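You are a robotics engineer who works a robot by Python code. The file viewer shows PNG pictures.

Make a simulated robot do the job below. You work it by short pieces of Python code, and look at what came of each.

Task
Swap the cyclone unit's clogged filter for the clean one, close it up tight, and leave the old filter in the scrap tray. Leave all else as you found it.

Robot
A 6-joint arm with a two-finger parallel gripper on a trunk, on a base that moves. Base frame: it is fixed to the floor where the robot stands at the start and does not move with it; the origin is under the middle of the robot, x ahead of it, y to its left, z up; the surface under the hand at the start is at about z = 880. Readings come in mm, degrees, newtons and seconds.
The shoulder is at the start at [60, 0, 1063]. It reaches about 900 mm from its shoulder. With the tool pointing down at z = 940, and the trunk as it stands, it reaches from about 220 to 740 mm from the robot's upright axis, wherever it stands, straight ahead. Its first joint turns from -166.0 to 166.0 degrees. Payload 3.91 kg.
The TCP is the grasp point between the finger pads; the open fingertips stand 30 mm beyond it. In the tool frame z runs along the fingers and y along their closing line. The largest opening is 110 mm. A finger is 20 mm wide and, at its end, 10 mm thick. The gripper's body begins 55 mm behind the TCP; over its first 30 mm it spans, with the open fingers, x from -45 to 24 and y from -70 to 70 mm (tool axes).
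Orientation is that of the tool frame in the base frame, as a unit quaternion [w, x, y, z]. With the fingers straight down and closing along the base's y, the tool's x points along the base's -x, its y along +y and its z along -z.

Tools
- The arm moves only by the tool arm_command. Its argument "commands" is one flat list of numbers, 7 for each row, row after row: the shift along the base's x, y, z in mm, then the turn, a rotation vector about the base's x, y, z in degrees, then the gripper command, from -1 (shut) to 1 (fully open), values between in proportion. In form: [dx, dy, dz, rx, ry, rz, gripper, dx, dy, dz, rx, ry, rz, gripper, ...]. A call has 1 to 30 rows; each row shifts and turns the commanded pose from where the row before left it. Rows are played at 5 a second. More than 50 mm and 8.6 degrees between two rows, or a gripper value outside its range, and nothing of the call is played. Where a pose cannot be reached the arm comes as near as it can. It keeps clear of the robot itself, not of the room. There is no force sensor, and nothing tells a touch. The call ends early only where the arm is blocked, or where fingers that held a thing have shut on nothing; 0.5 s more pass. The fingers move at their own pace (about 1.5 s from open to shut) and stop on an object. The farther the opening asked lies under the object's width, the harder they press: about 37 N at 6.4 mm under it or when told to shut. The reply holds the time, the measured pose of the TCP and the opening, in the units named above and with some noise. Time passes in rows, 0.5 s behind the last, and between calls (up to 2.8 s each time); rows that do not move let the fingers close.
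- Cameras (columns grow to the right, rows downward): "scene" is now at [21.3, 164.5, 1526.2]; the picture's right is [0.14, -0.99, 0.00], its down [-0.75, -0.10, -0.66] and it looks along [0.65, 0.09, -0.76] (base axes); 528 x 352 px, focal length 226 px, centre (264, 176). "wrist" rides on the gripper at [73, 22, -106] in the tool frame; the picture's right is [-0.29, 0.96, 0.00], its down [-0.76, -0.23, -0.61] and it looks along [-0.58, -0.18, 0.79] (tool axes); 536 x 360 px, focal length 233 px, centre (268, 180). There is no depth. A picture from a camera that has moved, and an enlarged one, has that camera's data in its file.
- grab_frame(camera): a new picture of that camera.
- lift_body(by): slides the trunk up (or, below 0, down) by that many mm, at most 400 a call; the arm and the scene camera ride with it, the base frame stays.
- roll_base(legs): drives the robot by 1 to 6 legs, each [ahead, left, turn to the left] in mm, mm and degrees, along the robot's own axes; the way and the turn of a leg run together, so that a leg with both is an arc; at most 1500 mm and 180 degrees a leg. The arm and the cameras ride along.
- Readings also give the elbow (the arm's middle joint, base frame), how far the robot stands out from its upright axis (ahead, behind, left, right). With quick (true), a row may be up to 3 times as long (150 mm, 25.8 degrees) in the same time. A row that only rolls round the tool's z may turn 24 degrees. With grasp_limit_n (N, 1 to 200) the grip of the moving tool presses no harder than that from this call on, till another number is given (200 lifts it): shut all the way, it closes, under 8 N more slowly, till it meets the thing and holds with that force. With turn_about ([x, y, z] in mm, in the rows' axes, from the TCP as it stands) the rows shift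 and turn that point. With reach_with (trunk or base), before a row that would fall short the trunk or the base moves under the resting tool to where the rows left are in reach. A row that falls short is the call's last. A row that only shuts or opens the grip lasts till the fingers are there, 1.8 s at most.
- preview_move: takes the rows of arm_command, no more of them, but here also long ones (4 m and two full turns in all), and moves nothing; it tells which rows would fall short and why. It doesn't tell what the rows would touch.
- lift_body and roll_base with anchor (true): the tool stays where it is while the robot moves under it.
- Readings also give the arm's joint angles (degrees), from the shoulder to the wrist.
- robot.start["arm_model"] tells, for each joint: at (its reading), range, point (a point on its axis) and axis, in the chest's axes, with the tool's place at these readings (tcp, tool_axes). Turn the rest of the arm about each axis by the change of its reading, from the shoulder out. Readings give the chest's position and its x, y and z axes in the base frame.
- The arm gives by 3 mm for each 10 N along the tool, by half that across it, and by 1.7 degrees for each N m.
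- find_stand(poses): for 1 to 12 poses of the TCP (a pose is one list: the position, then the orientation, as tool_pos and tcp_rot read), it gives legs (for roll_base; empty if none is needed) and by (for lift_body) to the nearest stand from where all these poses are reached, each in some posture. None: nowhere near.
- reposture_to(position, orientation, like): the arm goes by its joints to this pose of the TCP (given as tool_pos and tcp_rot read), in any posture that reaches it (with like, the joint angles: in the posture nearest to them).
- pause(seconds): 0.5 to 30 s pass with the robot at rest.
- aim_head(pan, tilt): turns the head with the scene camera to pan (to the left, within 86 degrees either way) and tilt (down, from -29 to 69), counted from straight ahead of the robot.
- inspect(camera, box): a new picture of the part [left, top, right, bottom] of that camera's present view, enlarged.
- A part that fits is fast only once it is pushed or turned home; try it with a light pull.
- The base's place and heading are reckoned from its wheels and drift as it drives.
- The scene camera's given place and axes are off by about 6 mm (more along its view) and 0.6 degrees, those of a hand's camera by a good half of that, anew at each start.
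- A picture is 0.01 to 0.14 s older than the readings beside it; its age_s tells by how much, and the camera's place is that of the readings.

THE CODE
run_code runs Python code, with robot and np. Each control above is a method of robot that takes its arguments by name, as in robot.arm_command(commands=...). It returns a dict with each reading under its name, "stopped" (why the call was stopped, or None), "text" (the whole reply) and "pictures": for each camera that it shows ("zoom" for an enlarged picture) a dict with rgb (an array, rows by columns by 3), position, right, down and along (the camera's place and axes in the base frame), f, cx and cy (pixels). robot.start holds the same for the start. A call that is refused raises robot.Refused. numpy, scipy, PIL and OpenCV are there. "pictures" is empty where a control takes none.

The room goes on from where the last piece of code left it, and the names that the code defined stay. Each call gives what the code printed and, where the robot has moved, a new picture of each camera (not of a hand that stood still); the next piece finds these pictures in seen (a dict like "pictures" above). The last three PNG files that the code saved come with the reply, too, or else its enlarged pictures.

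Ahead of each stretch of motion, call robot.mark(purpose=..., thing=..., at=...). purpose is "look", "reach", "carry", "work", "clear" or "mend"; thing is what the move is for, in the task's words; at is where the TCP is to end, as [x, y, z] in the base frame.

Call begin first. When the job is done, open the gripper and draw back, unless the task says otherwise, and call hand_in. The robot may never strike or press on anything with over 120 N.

Request:
begin()

```text
The code runs in /workdir/runs/start0.
clock: 0.0
tool_pos: [375.1, -95.3, 1253.0]
tcp_rot: [0.0, 0.0, 1.0, 0.0]
grip_width: 110.1
joint angles: [16.9, 3.6, 0.0, 76.2, 0.0, 100.1, -17.0]
elbow: [49.7, -0.5, 1429.8]
trunk travel left (down, up): [-503.0, 87.0]
robot x, y, heading: [0.4, 1.0, 0.1]
stands out: [423.0, 296.0, 296.0, 296.0]
chest position: [-0.2, 0.7, 1062.9]
chest axes: [[1.0, 0.0, -0.0002], [0.0, 1.0, -0.0003], [0.0002, 0.0003, 1.0]]
head pan, tilt: [7.9, 49.0]
at 0 s; pictures: scene, wrist
```

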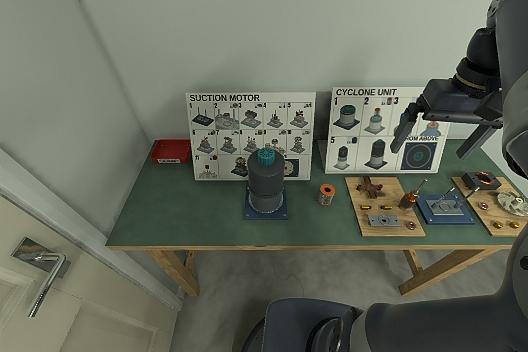

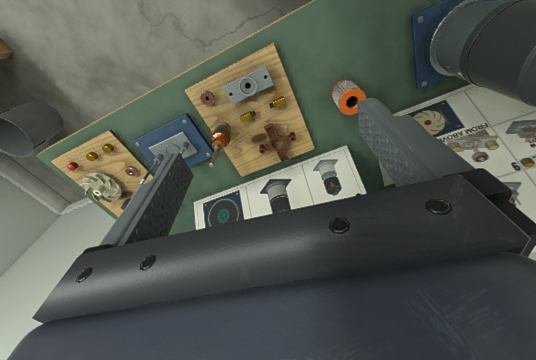

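```python
print(robot.start.keys())
print(robot.start["arm_model"])
from PIL import Image
def sv(p,name):
    Image.fromarray(p['rgb']).save(name)
r=robot.inspect(camera="scene",box=[320,80,460,180]); sv(r['pictures']['zoom'],'a.png')
print(r['text'])
print({k:v for k,v in r['pictures']['zoom'].items() if k!='rgb'}, r['pictures']['zoom']['rgb'].shape)
r=robot.inspect(camera="scene",box=[220,135,350,225]); sv(r['pictures']['zoom'],'b.png')
r=robot.inspect(camera="scene",box=[140,85,320,190]); sv(r['pictures']['zoom'],'c.png')
```

```text
dict_keys(['stopped', 'text', 'clock', 'tool_pos', 'tcp_rot', 'grip_width', 'joint angles', 'elbow', 'trunk travel left (down, up)', 'robot x, y, heading', 'stands out', 'chest position', 'chest axes', 'head pan, tilt', 'pictures', 'arm_model'])
{'at': [16.89, 3.63, 0.0, 76.2, -0.03, 100.11, -17.01], 'range': [[-164.0, 164.0], [-84.0, 118.0], [0.0, 0.0], [2.0, 152.0], [-164.0, 164.0], [-115.0, 115.0], [-172.0, 172.0]], 'point': [[59.8, -0.3, -165.5], [59.8, -0.3, 0.2], [66.4, -2.4, 109.2], [53.1, 1.6, 365.3], [159.4, -30.7, 354.8], [374.6, -96.1, 395.2], [374.7, -96.1, 325.2]], 'axis': [[0.0002, 0.0003, -1.0], [0.2905, 0.9569, 0.0004], [0.0, 0.0, 0.0], [0.2905, 0.9569, 0.0004], [0.9418, -0.286, 0.1767], [0.2906, 0.9568, -0.0001], [0.001, -0.0004, -1.0]], 'slides': [False, False, False, False, False, False, False], 'tcp': [374.8, -96.2, 190.2], 'tool_axes': [[-1.0, -0.002, -0.001], [-0.002, 1.0, -0.0004], [0.001, -0.0004, -1.0]]}
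3.52 times; it has an f, cx and cy of its own
{'position': array([  21.3,  164.5, 1526.2]), 'right': array([ 1.373e-01, -9.905e-01,  3.000e-04]), 'down': array([-0.7482, -0.1039, -0.6553]), 'along': array([ 0.6492,  0.0897, -0.7553]), 'f': 795.4, 'cx': -179.5, 'cy': 337.9, 'age_s': 0.021} (352, 528, 3)
at 0 s; pictures: a.png, b.png, c.png
```

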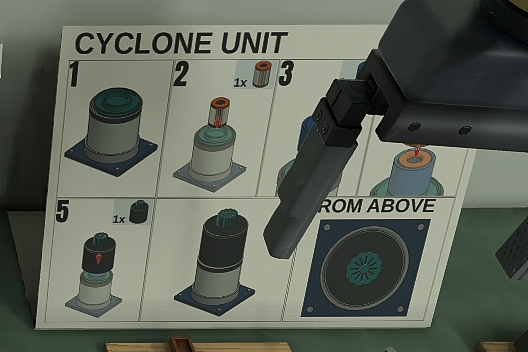

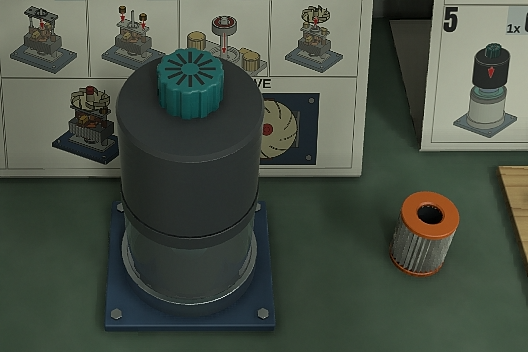

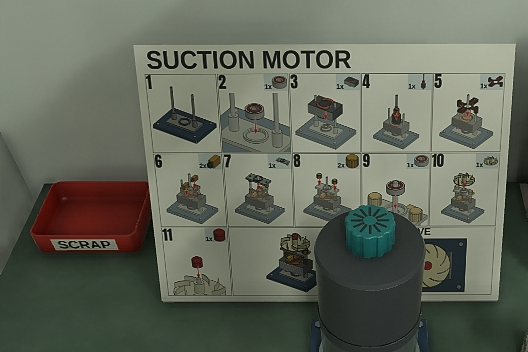

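```python
def zoom(cam,box,name,scale=2):
    r=robot.inspect(camera=cam,box=box); p=r['pictures']['zoom']
    im=Image.fromarray(p['rgb']); im=im.resize((im.width*scale,im.height*scale),Image.LANCZOS); im.save(name)
    return p
zoom("scene",[328,92,400,138],'a.png')
zoom("scene",[385,92,457,138],'b.png')
zoom("scene",[324,130,396,176],'c.png')
```

```text
at 0 s; pictures: a.png, b.png, c.png
```

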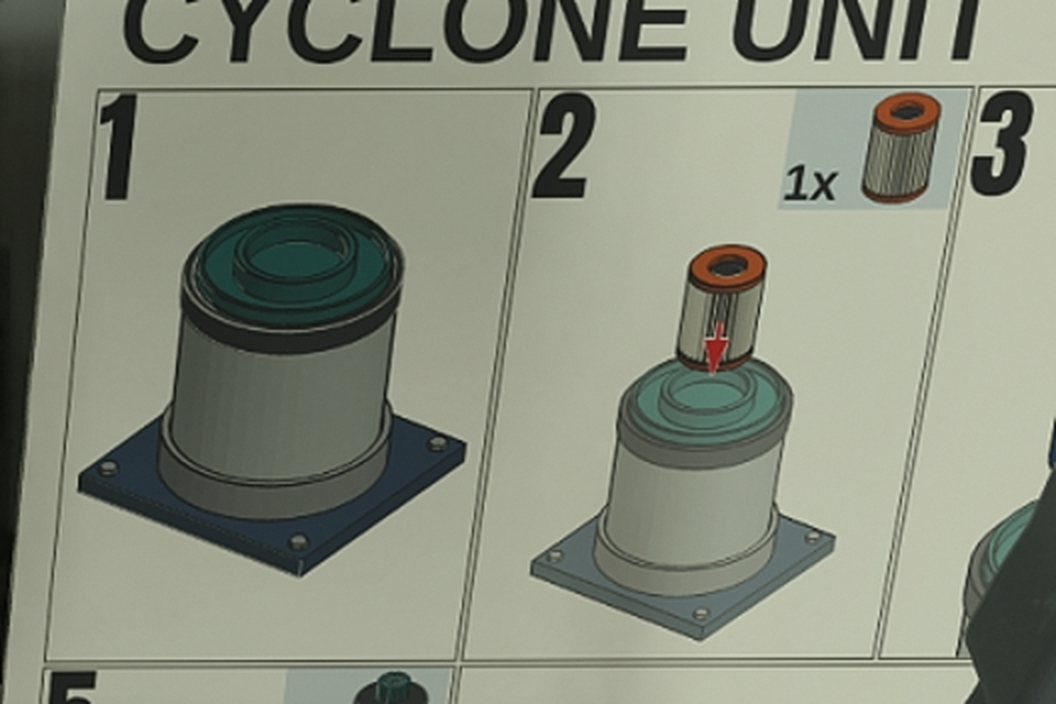

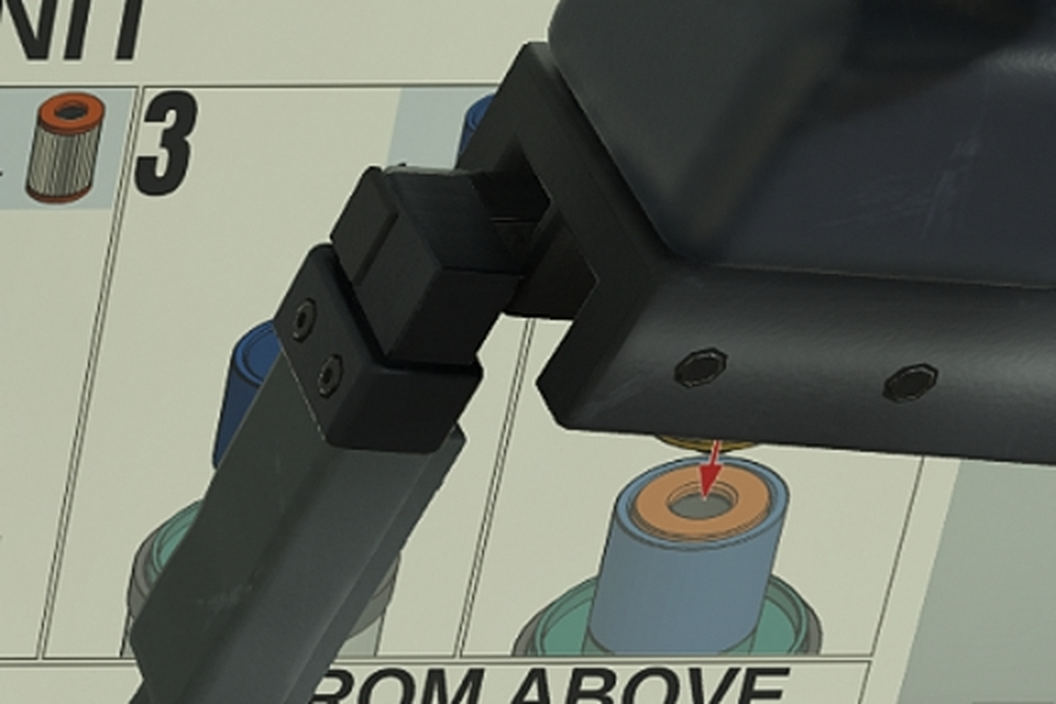

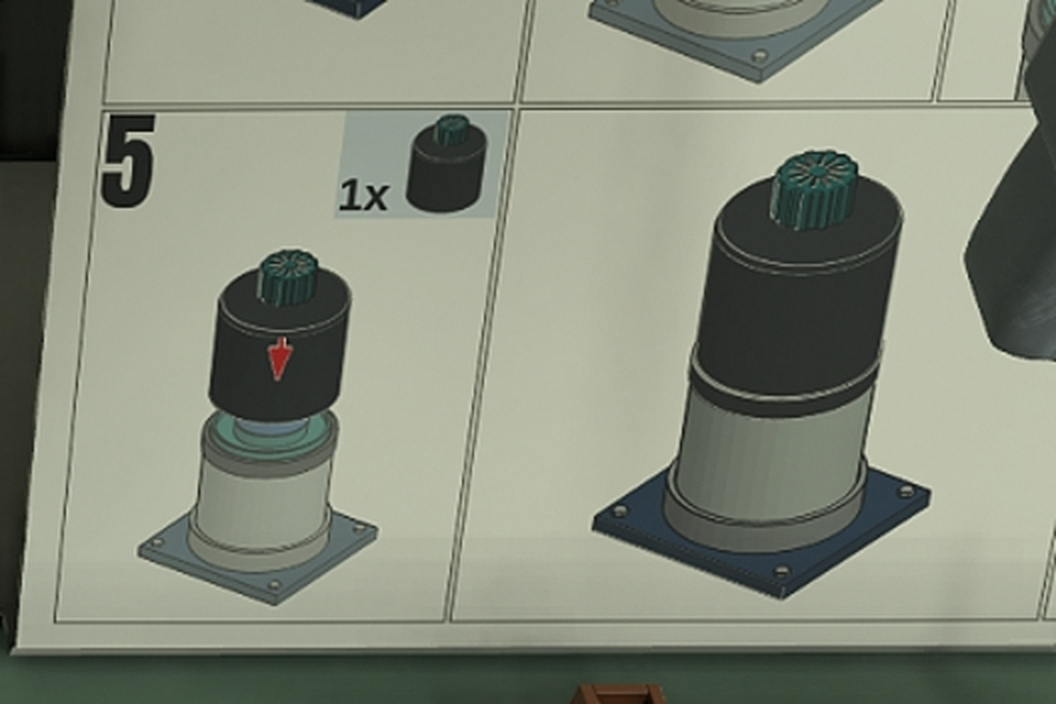

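```python
from scipy.spatial.transform import Rotation as Rot
def ray(p,u,v):
    d=p['along']+p['right']*(u-p['cx'])/p['f']+p['down']*(v-p['cy'])/p['f']
    return np.array(p['position'],float),d/np.linalg.norm(d)
def onz(p,u,v,z):
    o,d=ray(p,u,v); return o+d*(z-o[2])/d[2]
def proj(p,X):
    X=np.asarray(X,float)-p['position']
    z=X@p['along']
    return np.stack([p['cx']+p['f']*(X@p['right'])/z,p['cy']+p['f']*(X@p['down'])/z],-1)
def tri(obs):
    A=np.zeros((3,3));b=np.zeros(3)
    for p,u,v in obs:
        o,d=ray(p,u,v);M=np.eye(3)-np.outer(d,d);A+=M;b+=M@o
    X=np.linalg.solve(A,b)
    return X,[float(np.linalg.norm(np.cross(X-ray(p,u,v)[0],ray(p,u,v)[1]))) for p,u,v in obs]
S0=robot.start['pictures']['scene'];W0=robot.start['pictures']['wrist']
zA=zoom("scene",[222,140,310,198],'a.png')
zB=zoom("scene",[222,170,310,228],'b.png')
zC=zoom("scene",[284,165,372,223],'c.png')
for n,(u,v) in dict(plateFL=(245,220),plateFR=(287,220),filt=(324,203),tabFL=(106,245),tabF=(500,245),tabBL=(154,140),trayFL=(151,163),trayFR=(187,163),boardL=(194,180),boardR=(310,180)).items():
    print(n,onz(S0,u,v,880).round(1))
```

```text
plateFL [381.4 276.3 880. ]
plateFR [400.1 141.6 880. ]
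filt [483.6  20.5 880. ]
tabFL [240.9 672.  880. ]
tabF [ 403.  -496.1  880. ]
tabBL [717.6 748.5 880. ]
trayFL [582.7 696.5 880. ]
trayFR [602.4 554.5 880. ]
boardL [521.3 497.  880. ]
boardR [580.8  68.6 880. ]
at 0 s; pictures: a.png, b.png, c.png
```

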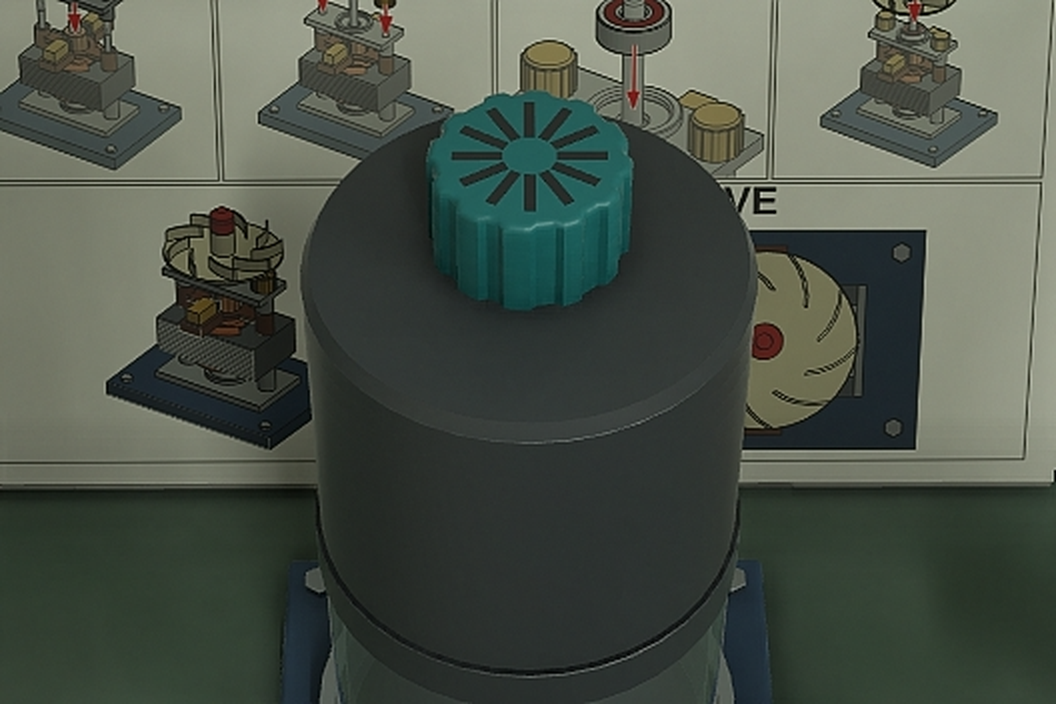

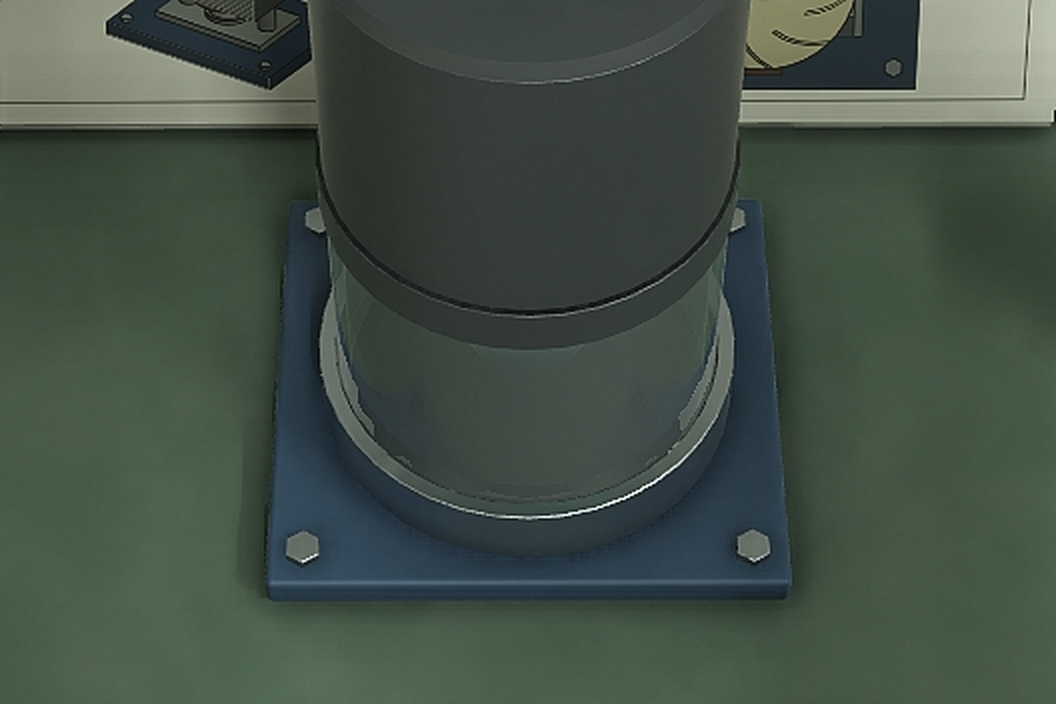

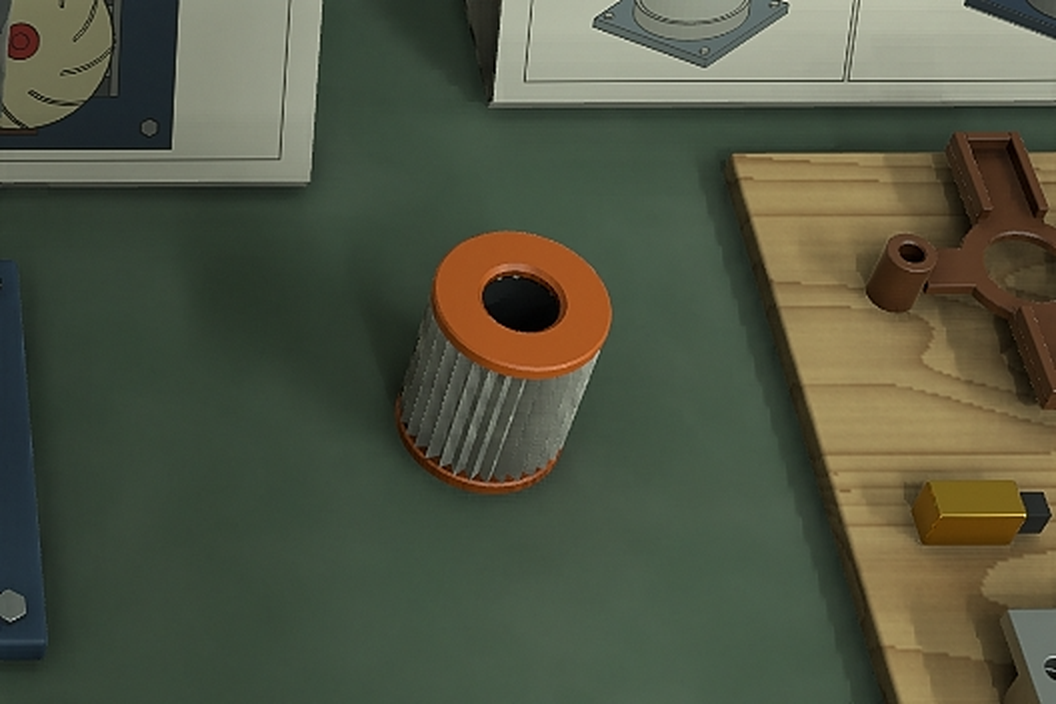

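```python
wA=zoom("wrist",[305,68,395,128],'a.png')
wB=zoom("wrist",[390,0,536,110],'b.png')
wC=zoom("wrist",[180,30,330,180],'c.png')
print({k:v for k,v in wA.items() if k!='rgb'})
```

```text
{'position': array([ 302.6,  -72.9, 1358.6]), 'right': array([2.893e-01, 9.573e-01, 2.000e-04]), 'down': array([ 0.7591, -0.2295,  0.6091]), 'along': array([ 0.5831, -0.176 , -0.7931]), 'f': 1389.2, 'cx': -220.4, 'cy': 668.4, 'age_s': 0.029}
at 0 s; pictures: a.png, b.png, c.png
```

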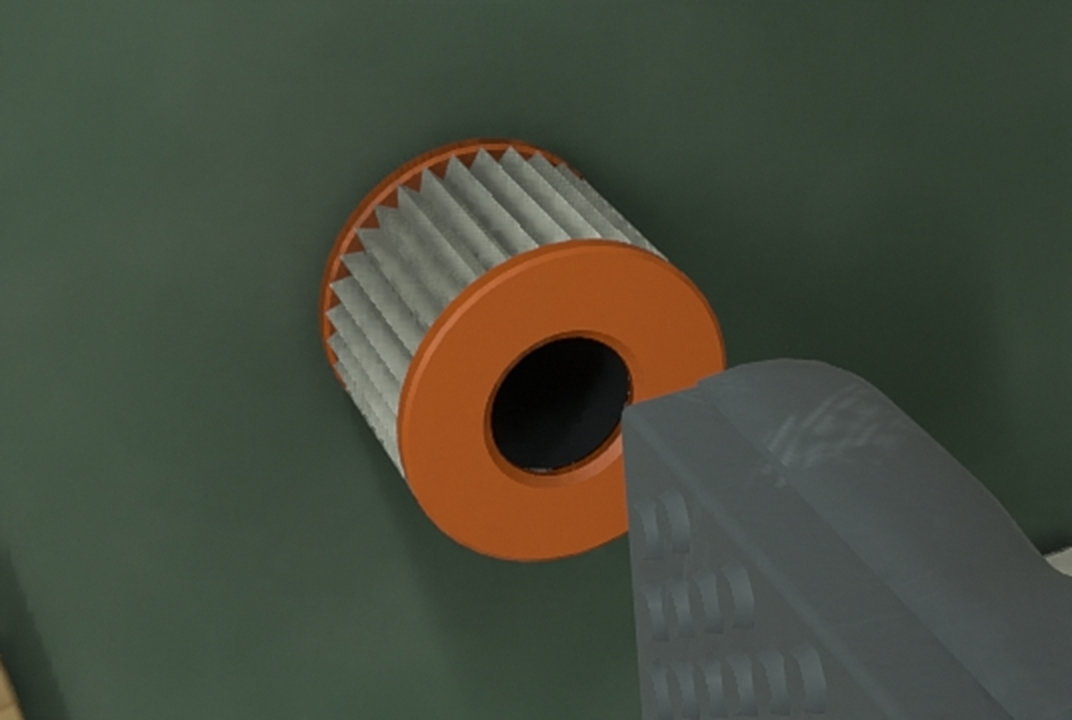

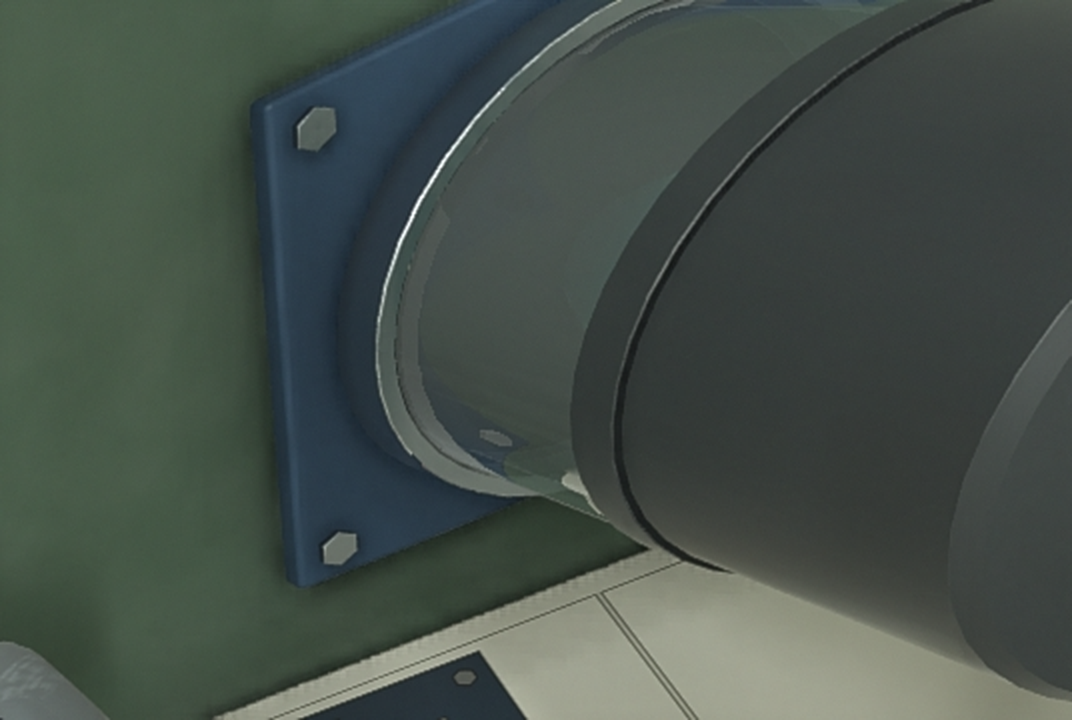

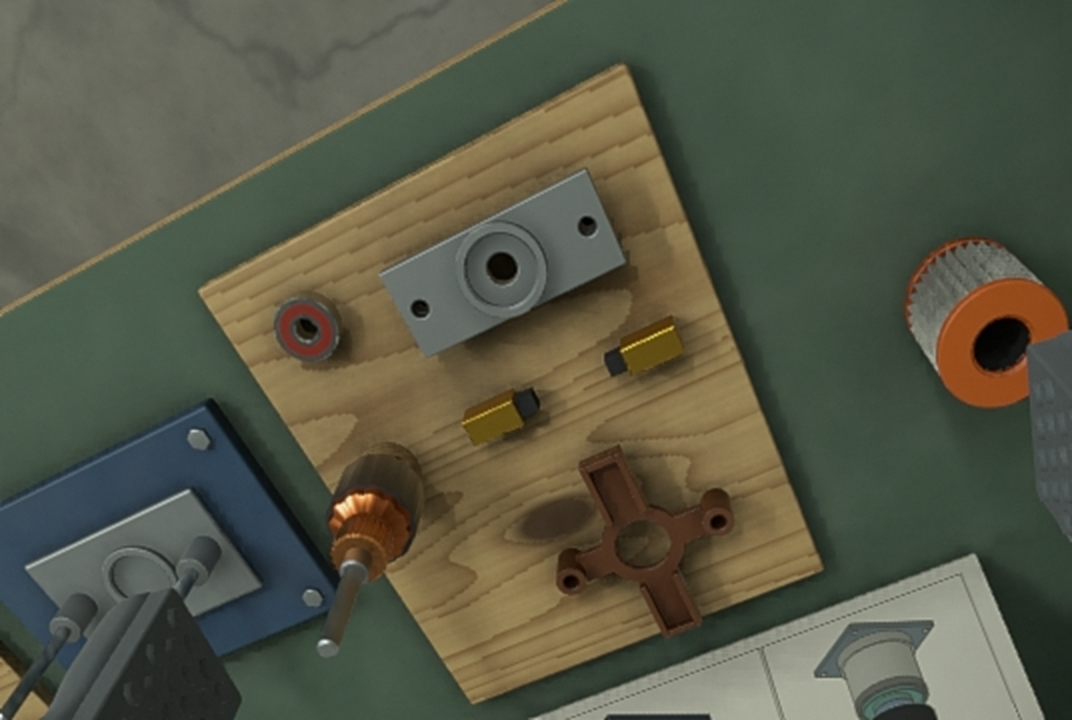

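```python
def T(*obs): 
    X,e=tri([(p,u/2,v/2) for p,u,v in obs]); return X.round(1),np.round(e,1)
print('boltFR',T((zB,753,546),(wB,317,128)))
print('boltBR',T((zB,732,218),(wB,340,548)))
print('filter top',T((zC,522,298),(wA,562,405)))
print('wood',T((zC,733,155),(wC,822,570)))
for z in (886,890,894):
    print(z,[onz(zB,u/2,v/2,z).round(1) for u,v in [(302,546),(753,546),(320,218),(732,218)]])
from scipy.optimize import least_squares
def fitcirc(p,pts,z,s=2):
    P=np.array([onz(p,u/s,v/s,z)[:2] for u,v in pts])
    A=np.c_[2*P,np.ones(len(P))];b=(P**2).sum(1);x=np.linalg.lstsq(A,b,rcond=None)[0]
    r=np.sqrt(x[2]+x[0]**2+x[1]**2)
    return x[:2].round(1),round(r,1),np.round(np.linalg.norm(P-x[:2],axis=1)-r,1)
for z in (1080,1100,1110,1120,1130,1140):
    print(z,'knob',onz(zA,529/2,156/2,z).round(1),'cover top',fitcirc(zA,[(301,275),(757,275),(529,442),(400,412),(660,412),(340,180),(718,180)],z-30))
```

```text
boltFR (array([394.9, 150.5, 914.8]), array([0.8, 0.8]))
boltBR (array([499.8, 164.7, 916.7]), array([1.1, 1.1]))
filter top (array([475.6,  25.8, 963.2]), array([1.4, 1.4]))
wood (array([575.3, -49.2, 917.8]), array([1., 1.]))
886 [array([396.5, 271.7, 886. ]), array([413.4, 150.3, 886. ]), array([508.3, 287.3, 886. ]), array([525.3, 165.3, 886. ])]
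890 [array([394.2, 271. , 890. ]), array([410.9, 150.4, 890. ]), array([505.3, 286.5, 890. ]), array([522.1, 165.3, 890. ])]
894 [array([391.8, 270.3, 894. ]), array([408.5, 150.5, 894. ]), array([502.2, 285.8, 894. ]), array([519. , 165.3, 894. ])]
1080 knob [ 493.5  223.7 1080. ] cover top (array([486. , 222.5]), np.float64(56.5), array([-0.5, -0.6,  0.4,  0.1, -0. ,  0.2,  0.5]))
1100 knob [ 472.4  221.1 1100. ] cover top (array([466.5, 220. ]), np.float64(54.2), array([-0.5, -0.6,  0.4,  0.1, -0. ,  0.2,  0.5]))
1110 knob [ 461.8  219.8 1110. ] cover top (array([456.8, 218.8]), np.float64(53.0), array([-0.5, -0.6,  0.4,  0.1, -0. ,  0.2,  0.4]))
1120 knob [ 451.2  218.4 1120. ] cover top (array([447. , 217.6]), np.float64(51.8), array([-0.5, -0.6,  0.4,  0.1, -0. ,  0.2,  0.4]))
1130 knob [ 440.6  217.1 1130. ] cover top (array([437.2, 216.4]), np.float64(50.6), array([-0.5, -0.6,  0.4,  0.1, -0. ,  0.2,  0.4]))
1140 knob [ 430.   215.8 1140. ] cover top (array([427.5, 215.2]), np.float64(49.4), array([-0.4, -0.6,  0.4,  0.1, -0. ,  0.2,  0.4]))
at 0 s; pictures: none, as the robot has not moved
```

```python
zD=zoom("scene",[0,176,264,352],'a.png')
zE=zoom("scene",[130,115,218,173],'b.png')
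zF=zoom("scene",[200,200,428,352],'c.png')
for n,(u,v,z) in dict(wall1=(178,310,0),wall2=(166,350,0),leg=(190,296,0),legR=(403,295,0),back=(300,250,0)).items():
    print(n,onz(S0,u,v,z).round(1))
print(robot.find_stand(poses=[[630,640,940,0,0,1,0],[480,25,930,0,0,1,0],[452,218,1250,0,0,1,0]]))
```

```text
wall1 [225.9 704.8   0. ]
wall2 [ 37.8 696.5   0. ]
leg [307.6 660.9  -0. ]
legR [ 492.5 -632.1    0. ]
back [691.8   3.8   0. ]
{'stopped': None, 'text': 'legs: [[75.0, 225.0, 0.0], [0.0, 0.0, 15.0]]\nby: 0.0', 'legs': [[75.0, 225.0, 0.0], [0.0, 0.0, 15.0]], 'by': 0.0, 'pictures': {}}
at 0 s; pictures: scene, wrist, a.png, b.png, c.png
```

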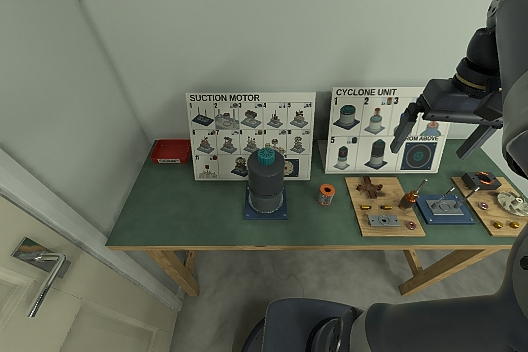

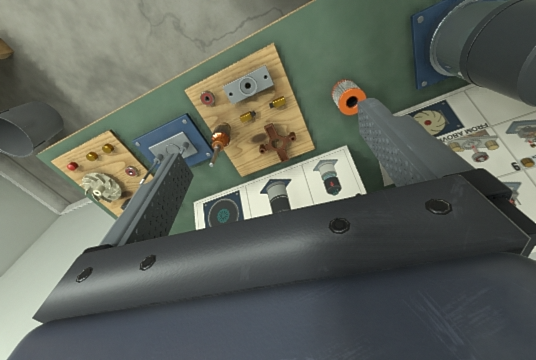

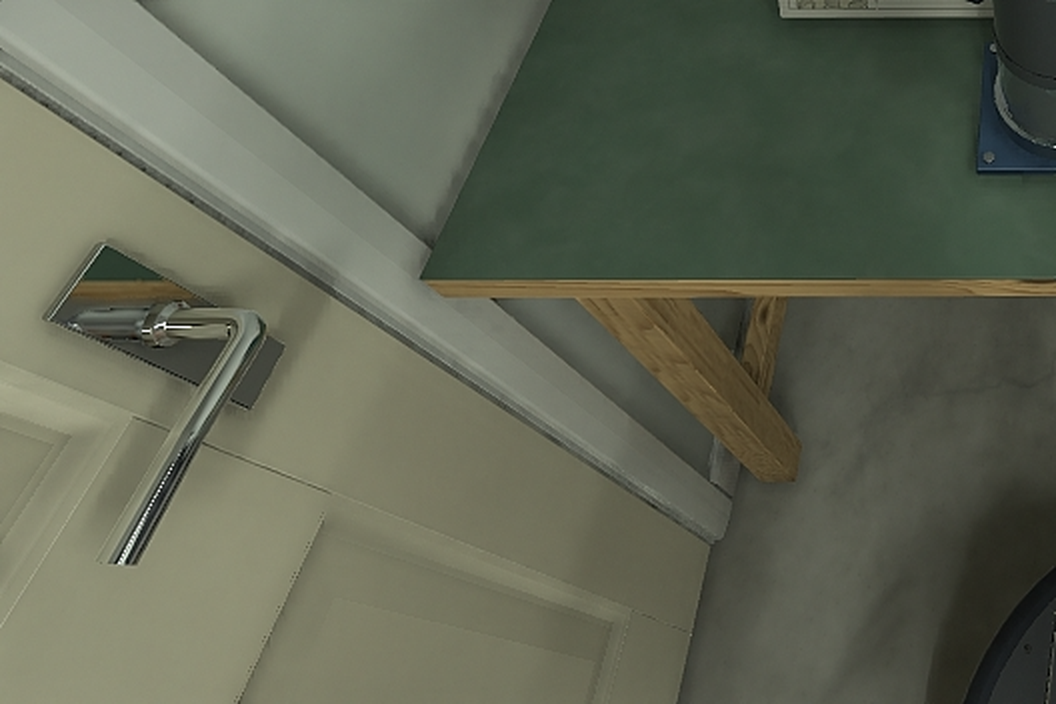

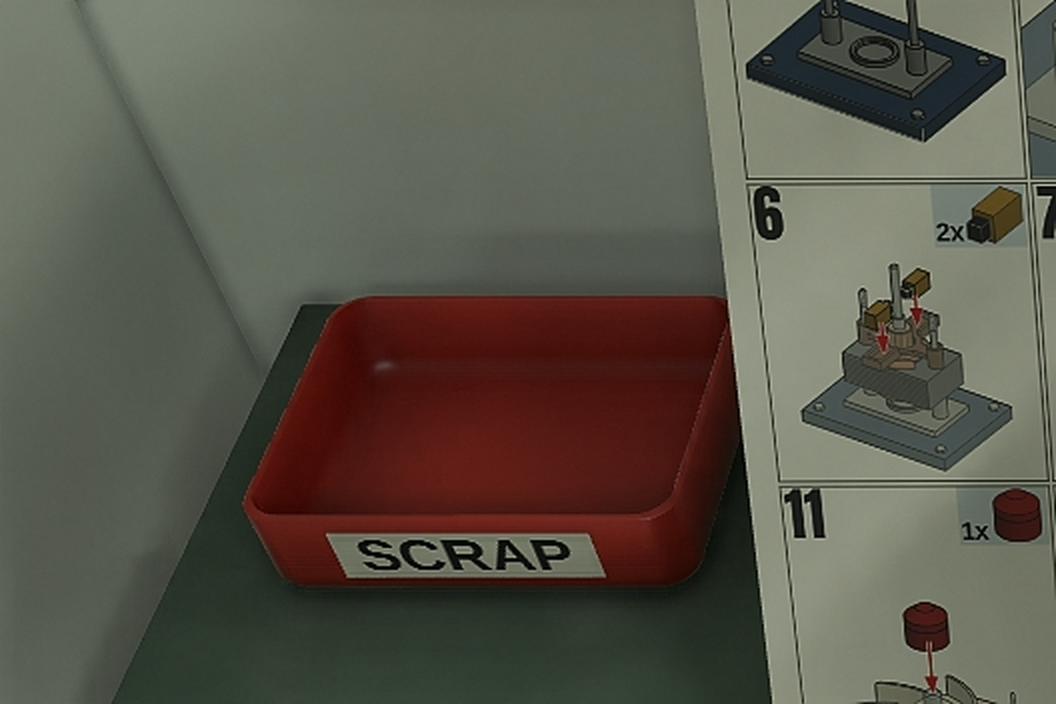

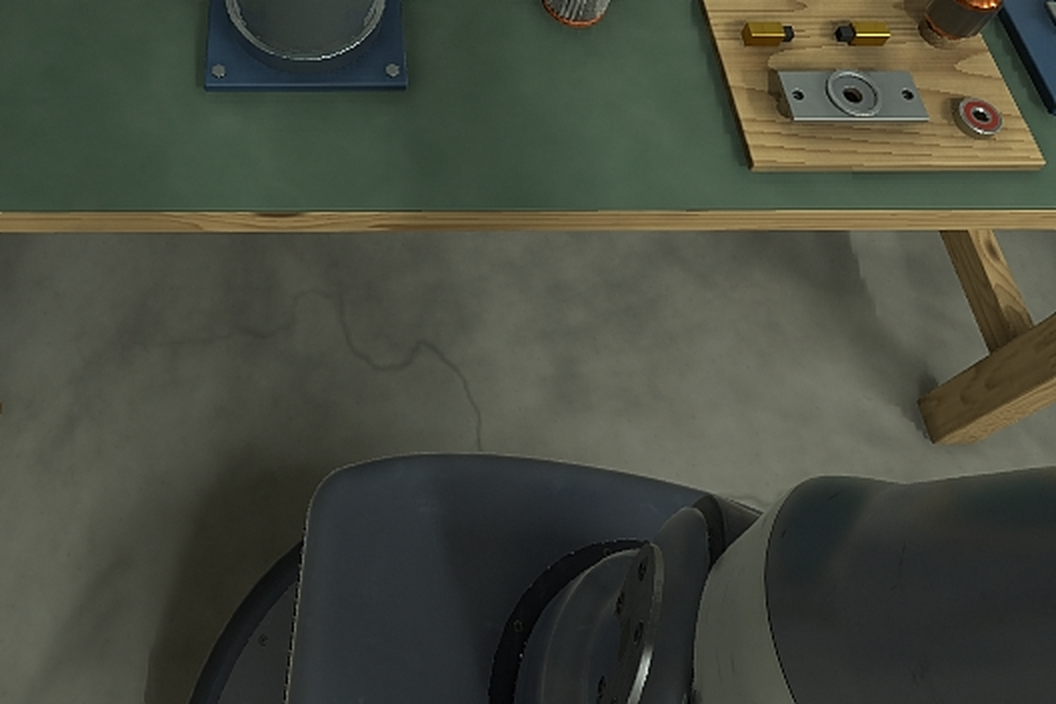

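```python
robot.mark(purpose="reach",thing="cyclone unit's cover",at=[405,180,1253])
r=robot.roll_base(legs=[[30,275,0]])
print(r['text'])
last=r
```

```text
clock: 2.0
tool_pos: [404.9, 181.1, 1252.4]
tcp_rot: [0.0, 0.003, 1.0, -0.002]
grip_width: 110.1
joint angles: [16.9, 3.7, 0.0, 76.2, 0.0, 100.1, -17.0]
elbow: [83.8, 280.7, 1429.1]
trunk travel left (down, up): [-503.0, 87.0]
robot x, y, heading: [28.7, 273.9, -0.3]
stands out: [424.0, 296.0, 296.0, 296.0]
chest position: [30.0, 280.3, 1063.2]
chest axes: [[1.0, -0.0065, -0.0002], [0.0065, 1.0, 0.0001], [0.0002, -0.0001, 1.0]]
head pan, tilt: [7.9, 49.0]
at 2 s; pictures: scene, wrist
```

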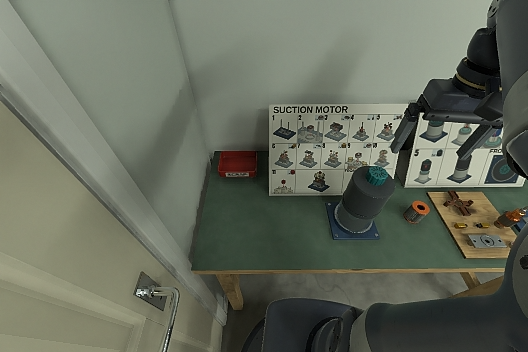

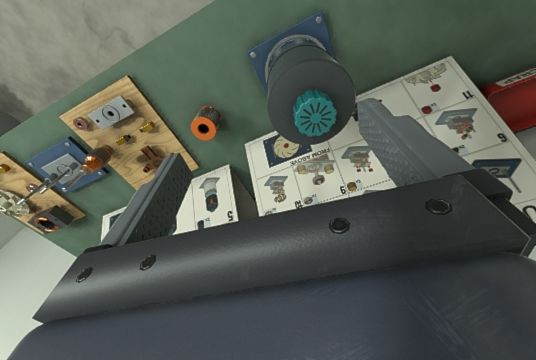

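```python
S1=seen['scene'];W1=seen['wrist']
print({k:v for k,v in S1.items() if k!='rgb'});print({k:v for k,v in W1.items() if k!='rgb'})
print(last['tcp_rot'],last['tool_pos'])
w1A=zoom("wrist",[200,5,410,146],'a.png')
s1A=zoom("scene",[315,158,447,246],'b.png')
w1B=zoom("wrist",[55,60,235,180],'c.png')
print({k:v for k,v in w1A.items() if k!='rgb'});print({k:v for k,v in s1A.items() if k!='rgb'});print({k:v for k,v in w1B.items() if k!='rgb'})
```

```text
{'position': array([  53. ,  444.1, 1526.3]), 'right': array([ 1.308e-01, -9.914e-01, -2.000e-04]), 'down': array([-0.7489, -0.0987, -0.6554]), 'along': array([ 0.6497,  0.0858, -0.7553]), 'f': 226.0, 'cx': 264.0, 'cy': 176.0, 'age_s': 0.022}
{'position': array([ 333.1,  203.9, 1358.6]), 'right': array([0.2944, 0.9557, 0.    ]), 'down': array([ 0.759 , -0.2338,  0.6077]), 'along': array([ 0.5808, -0.1789, -0.7941]), 'f': 233.3, 'cx': 268.0, 'cy': 180.0, 'age_s': 0.03}
[0.0, 0.003, 1.0, -0.002] [404.9, 181.1, 1252.4]
{'position': array([ 333.1,  203.9, 1358.6]), 'right': array([0.2944, 0.9557, 0.    ]), 'down': array([ 0.759 , -0.2338,  0.6077]), 'along': array([ 0.5808, -0.1789, -0.7941]), 'f': 595.4, 'cx': 173.6, 'cy': 446.7, 'age_s': 0.03}
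{'position': array([  53. ,  444.1, 1526.3]), 'right': array([ 1.308e-01, -9.914e-01, -2.000e-04]), 'down': array([-0.7489, -0.0987, -0.6554]), 'along': array([ 0.6497,  0.0858, -0.7553]), 'f': 903.9, 'cx': -204.0, 'cy': 72.0, 'age_s': 0.022}
{'position': array([ 333.1,  203.9, 1358.6]), 'right': array([0.2944, 0.9557, 0.    ]), 'down': array([ 0.759 , -0.2338,  0.6077]), 'along': array([ 0.5808, -0.1789, -0.7941]), 'f': 694.6, 'cx': 634.3, 'cy': 358.7, 'age_s': 0.03}
at 2 s; pictures: a.png, b.png, c.png
```

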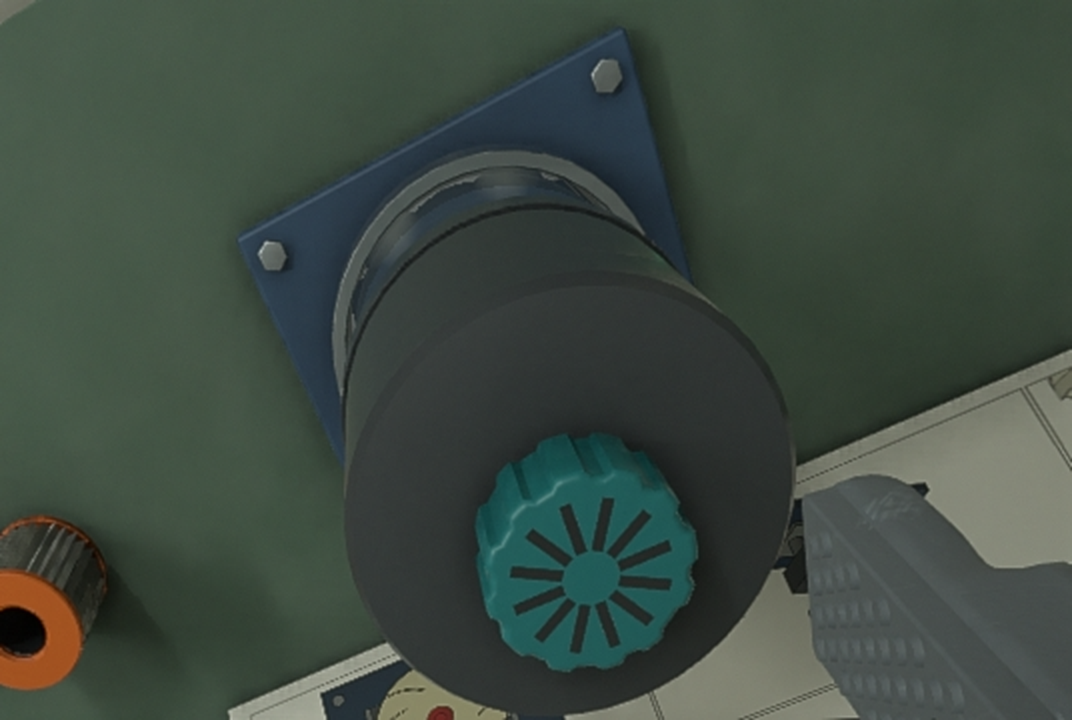

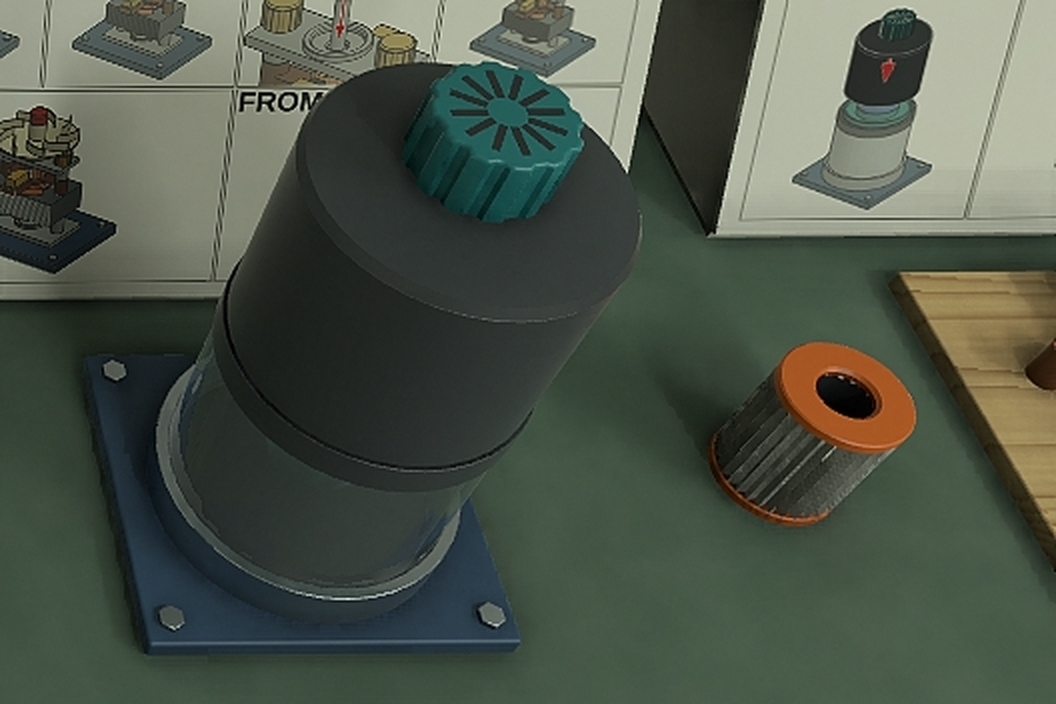

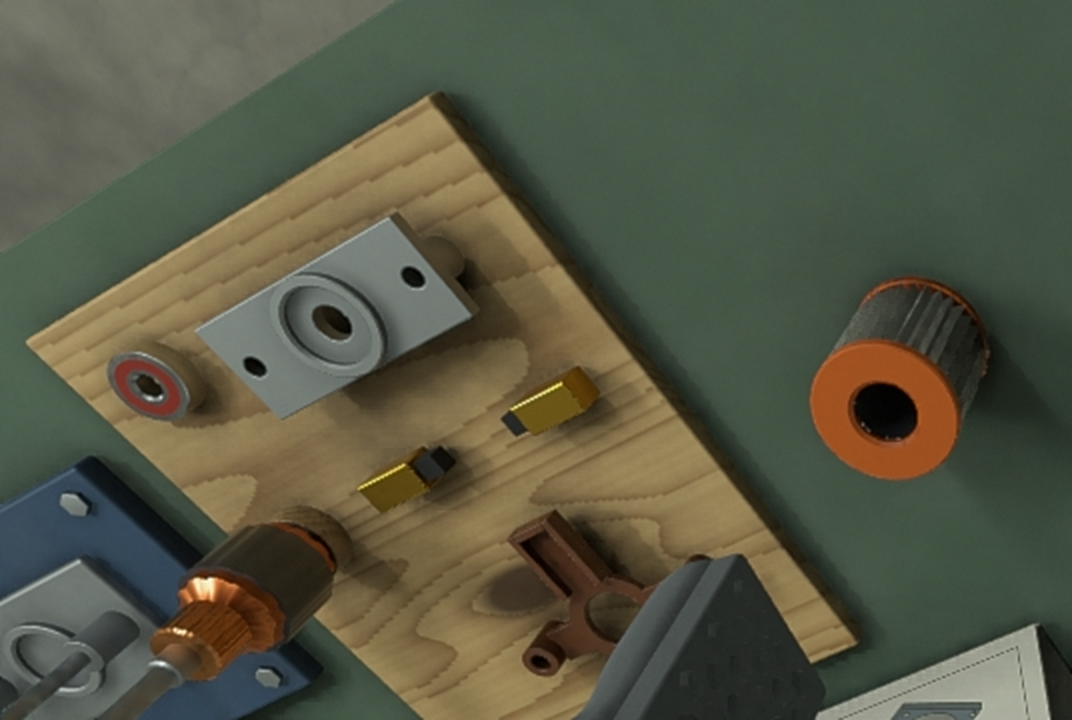

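```python
OBS=[] # (name, pic, cam, stand, poseid, u, v)
def add(pic,cam,stand,pid,**pts):
    for n,(u,v) in pts.items(): OBS.append((n,pic,cam,stand,pid,u/2,v/2))
add(zB,'s',0,'s0',bFL=(302,546),bFR=(753,546),bBL=(320,218),bBR=(732,218))
add(zA,'s',0,'s0',knob=(529.5,156))
add(zC,'s',0,'s0',filt=(522,299),wBL=(733,154))
add(zF,'s',0,'s0',wFL=(754,165),wFR=(1046,164),h1=(797,95),h2=(908,95))
add(wB,'w',0,'w0',bFR=(317,128),bBR=(340,548))
add(wA,'w',0,'w0',filt=(561,408))
add(wC,'w',0,'w0',wBL=(822,570),wFL=(624,66),wFR=(199,291),h1=(587,226),h2=(421,308),m1=(198,439),m2=(312,598))
add(w1A,'w',1,'w1',bFL=(607,76),bFR=(272,256),knob=(591,577))
add(w1B,'w',1,'w1',filt=(885,411),wBL=(852,647),wFL=(430,95),wFR=(26,343),h1=(413,277),h2=(255,366),m1=(74,504),m2=(267,678))
add(s1A,'s',1,'s1',bFL=(172,616),bFR=(492,614),bBL=(114,369),knob=(508,112),filt=(847,393),wBL=(900,272))
def corr(p,e):
    R=np.c_[p['right'],p['down'],p['along']]
    U,_,Vt=np.linalg.svd(R);R=U@Vt
    R2=R@Rot.from_rotvec(np.radians(e[3:6])).as_matrix()
    q=dict(p);q['position']=p['position']+R@e[:3];q['right'],q['down'],q['along']=R2.T
    return q
def odo(p,o):
    Rz=Rot.from_rotvec([0,0,np.radians(o[2])]).as_matrix();q=dict(p)
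    q['position']=Rz@p['position']+[o[0],o[1],0]
    for k in('right','down','along'):q[k]=Rz@p[k]
    return q
def BA(extra=None,verbose=True):
    global ES,EW,OD,PT,PE
    names=sorted({o[0] for o in OBS});pids=sorted({o[4] for o in OBS})
    X0=[tri([(o[1],o[5],o[6]) for o in OBS if o[0]==n])[0] for n in names]
    x0=np.r_[np.zeros(15+6*len(pids)),np.ravel(X0)]
    def un(x):
        return x[:6],x[6:12],x[12:15],dict(zip(pids,x[15:15+6*len(pids)].reshape(-1,6))),dict(zip(names,x[15+6*len(pids):].reshape(-1,3)))
    def res(x):
        es,ew,od,pe,P=un(x);r=[]
        cache={}
        for n,p,c,st,pid,u,v in OBS:
            if id(p) not in cache:
                q=corr(p,(es if c=='s' else ew)+pe[pid])
                if st==0:q=odo(q,od)
                cache[id(p)]=q
            r+=list((proj(cache[id(p)],P[n])-[u,v])/0.7)
        r+=list(es/[4,4,7,.45,.45,.45])+list(ew/[2.2,2.2,4,.25,.25,.25])+list(od/[5,5,.6])
        for k in pids:r+=list(pe[k]/[.3,.3,.3,.05,.05,.05])
        b=np.array([P[k] for k in('bFL','bFR','bBL','bBR')])
        r+=list((b[:,2]-b[:,2].mean())/.2)+list((b.mean(0)-P['knob'])[:2]/.4)
        r+=[(P['wFL'][2]-P['wFR'][2])/.3,(P['wFL'][2]-P['wBL'][2])/.3,(P['h1'][2]-P['h2'][2])/.3,(P['m1'][2]-P['m2'][2])/.3]
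        if extra:r+=extra(P)
        return np.array(r)
    s=least_squares(res,x0);ES,EW,OD,PE,PT=un(s.x)
    sd=un(np.sqrt(np.diag(np.linalg.inv(s.jac.T@s.jac))))
    if verbose:
        print('cost',2*s.cost,len(s.fun)-len(x0));print('ES',ES.round(2),sd[0].round(2));print('EW',EW.round(2),sd[1].round(2));print('OD',OD.round(2))
        for n in names:print(n,PT[n].round(1),sd[4][n].round(1))
        rr=s.fun[:2*len(OBS)].reshape(-1,2)
        for o,e in zip(OBS,rr):
            if np.abs(e).max()>2:print('big',o[0],o[4],e.round(1))
BA()
```

```text
cost 24.134422007245867 47
ES [-0.73  2.2  -1.44 -0.28 -0.21  0.09] [3.1  2.47 4.26 0.16 0.17 0.18]
EW [ 0.05  0.71  0.42  0.12 -0.2  -0.1 ] [2.03 2.01 3.63 0.13 0.15 0.18]
OD [-0.35  2.97 -0.07]
bBL [487.6 289.1 902.8] [3.8 2.3 6.7]
bBR [503.6 170.9 902.9] [4.  2.5 6.7]
bFL [379.3 273.9 902.9] [3.1 2.2 6.7]
bFR [395.8 156.1 902.8] [3.2 2.5 6.7]
filt [480.   28.9 948.3] [3.9 3.5 6.2]
h1 [ 403.2 -107.1  918.6] [3.5 4.8 6.6]
h2 [ 413.1 -177.6  918.6] [3.7 5.6 6.6]
knob [ 441.7  222.5 1122. ] [3.4 2.2 4.5]
m1 [ 440.8 -294.7  902.5] [4.1 6.9 6.9]
m2 [ 527.5 -282.6  902.5] [4.7 6.8 6.9]
wBL [584.9 -49.2 898.4] [4.9 4.3 6.8]
wFL [359.8 -79.7 898.3] [3.3 4.5 6.8]
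wFR [ 386.3 -265.3  898.2] [3.7 6.5 6.8]
at 2 s; pictures: none, as the robot has not moved
```

```python
import cv2
from PIL import ImageDraw
def cw(p):return corr(p,EW)
def cs(p):return corr(p,ES)
def rect(p,c,half,z,name,ppm=8,circles=()):
    n=int(2*half*ppm);g=(np.arange(n)+.5)/ppm-half
    # picture up = +x, left = +y
    X=np.stack([c[0]-g[:,None]+0*g[None,:],c[1]-g[None,:]+0*g[:,None],np.full((n,n),z)],-1)
    uv=(proj(p,X)-.5).astype(np.float32)
    im=cv2.remap(p['rgb'],uv[...,0],uv[...,1],cv2.INTER_CUBIC)
    I=Image.fromarray(im);d=ImageDraw.Draw(I)
    d.line([n/2-6,n/2,n/2+6,n/2],fill='red');d.line([n/2,n/2-6,n/2,n/2+6],fill='red')
    for r in circles:d.ellipse([n/2-r*ppm,n/2-r*ppm,n/2+r*ppm,n/2+r*ppm],outline='yellow')
    I.save(name);return im
def over(p,circs,name,scale=2,gain=1.0):
    I=Image.fromarray(np.clip(p['rgb']*gain,0,255).astype(np.uint8));I=I.resize((I.width*scale,I.height*scale),Image.LANCZOS);d=ImageDraw.Draw(I)
    a=np.radians(np.arange(0,360,6))
    for x,y,z,r in circs:
        for u,v in proj(p,np.c_[x+r*np.cos(a),y+r*np.sin(a),z+0*a])*scale:
            d.ellipse([u-1.2,v-1.2,u+.8,v+.8],fill='red')
    I.save(name)
k=zoom("wrist",[270,85,360,145],'a.png')
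rect(cw(k),PT['knob'],32,PT['knob'][2],'a.png',12,[22])
c=PT['knob']
over(cs(s1A),[(c[0],c[1],1122,22),(c[0],c[1],1096,22),(c[0],c[1],1092,51),(c[0],c[1],1003,52)],'b.png')
```

```text
at 2 s; pictures: a.png, b.png
```

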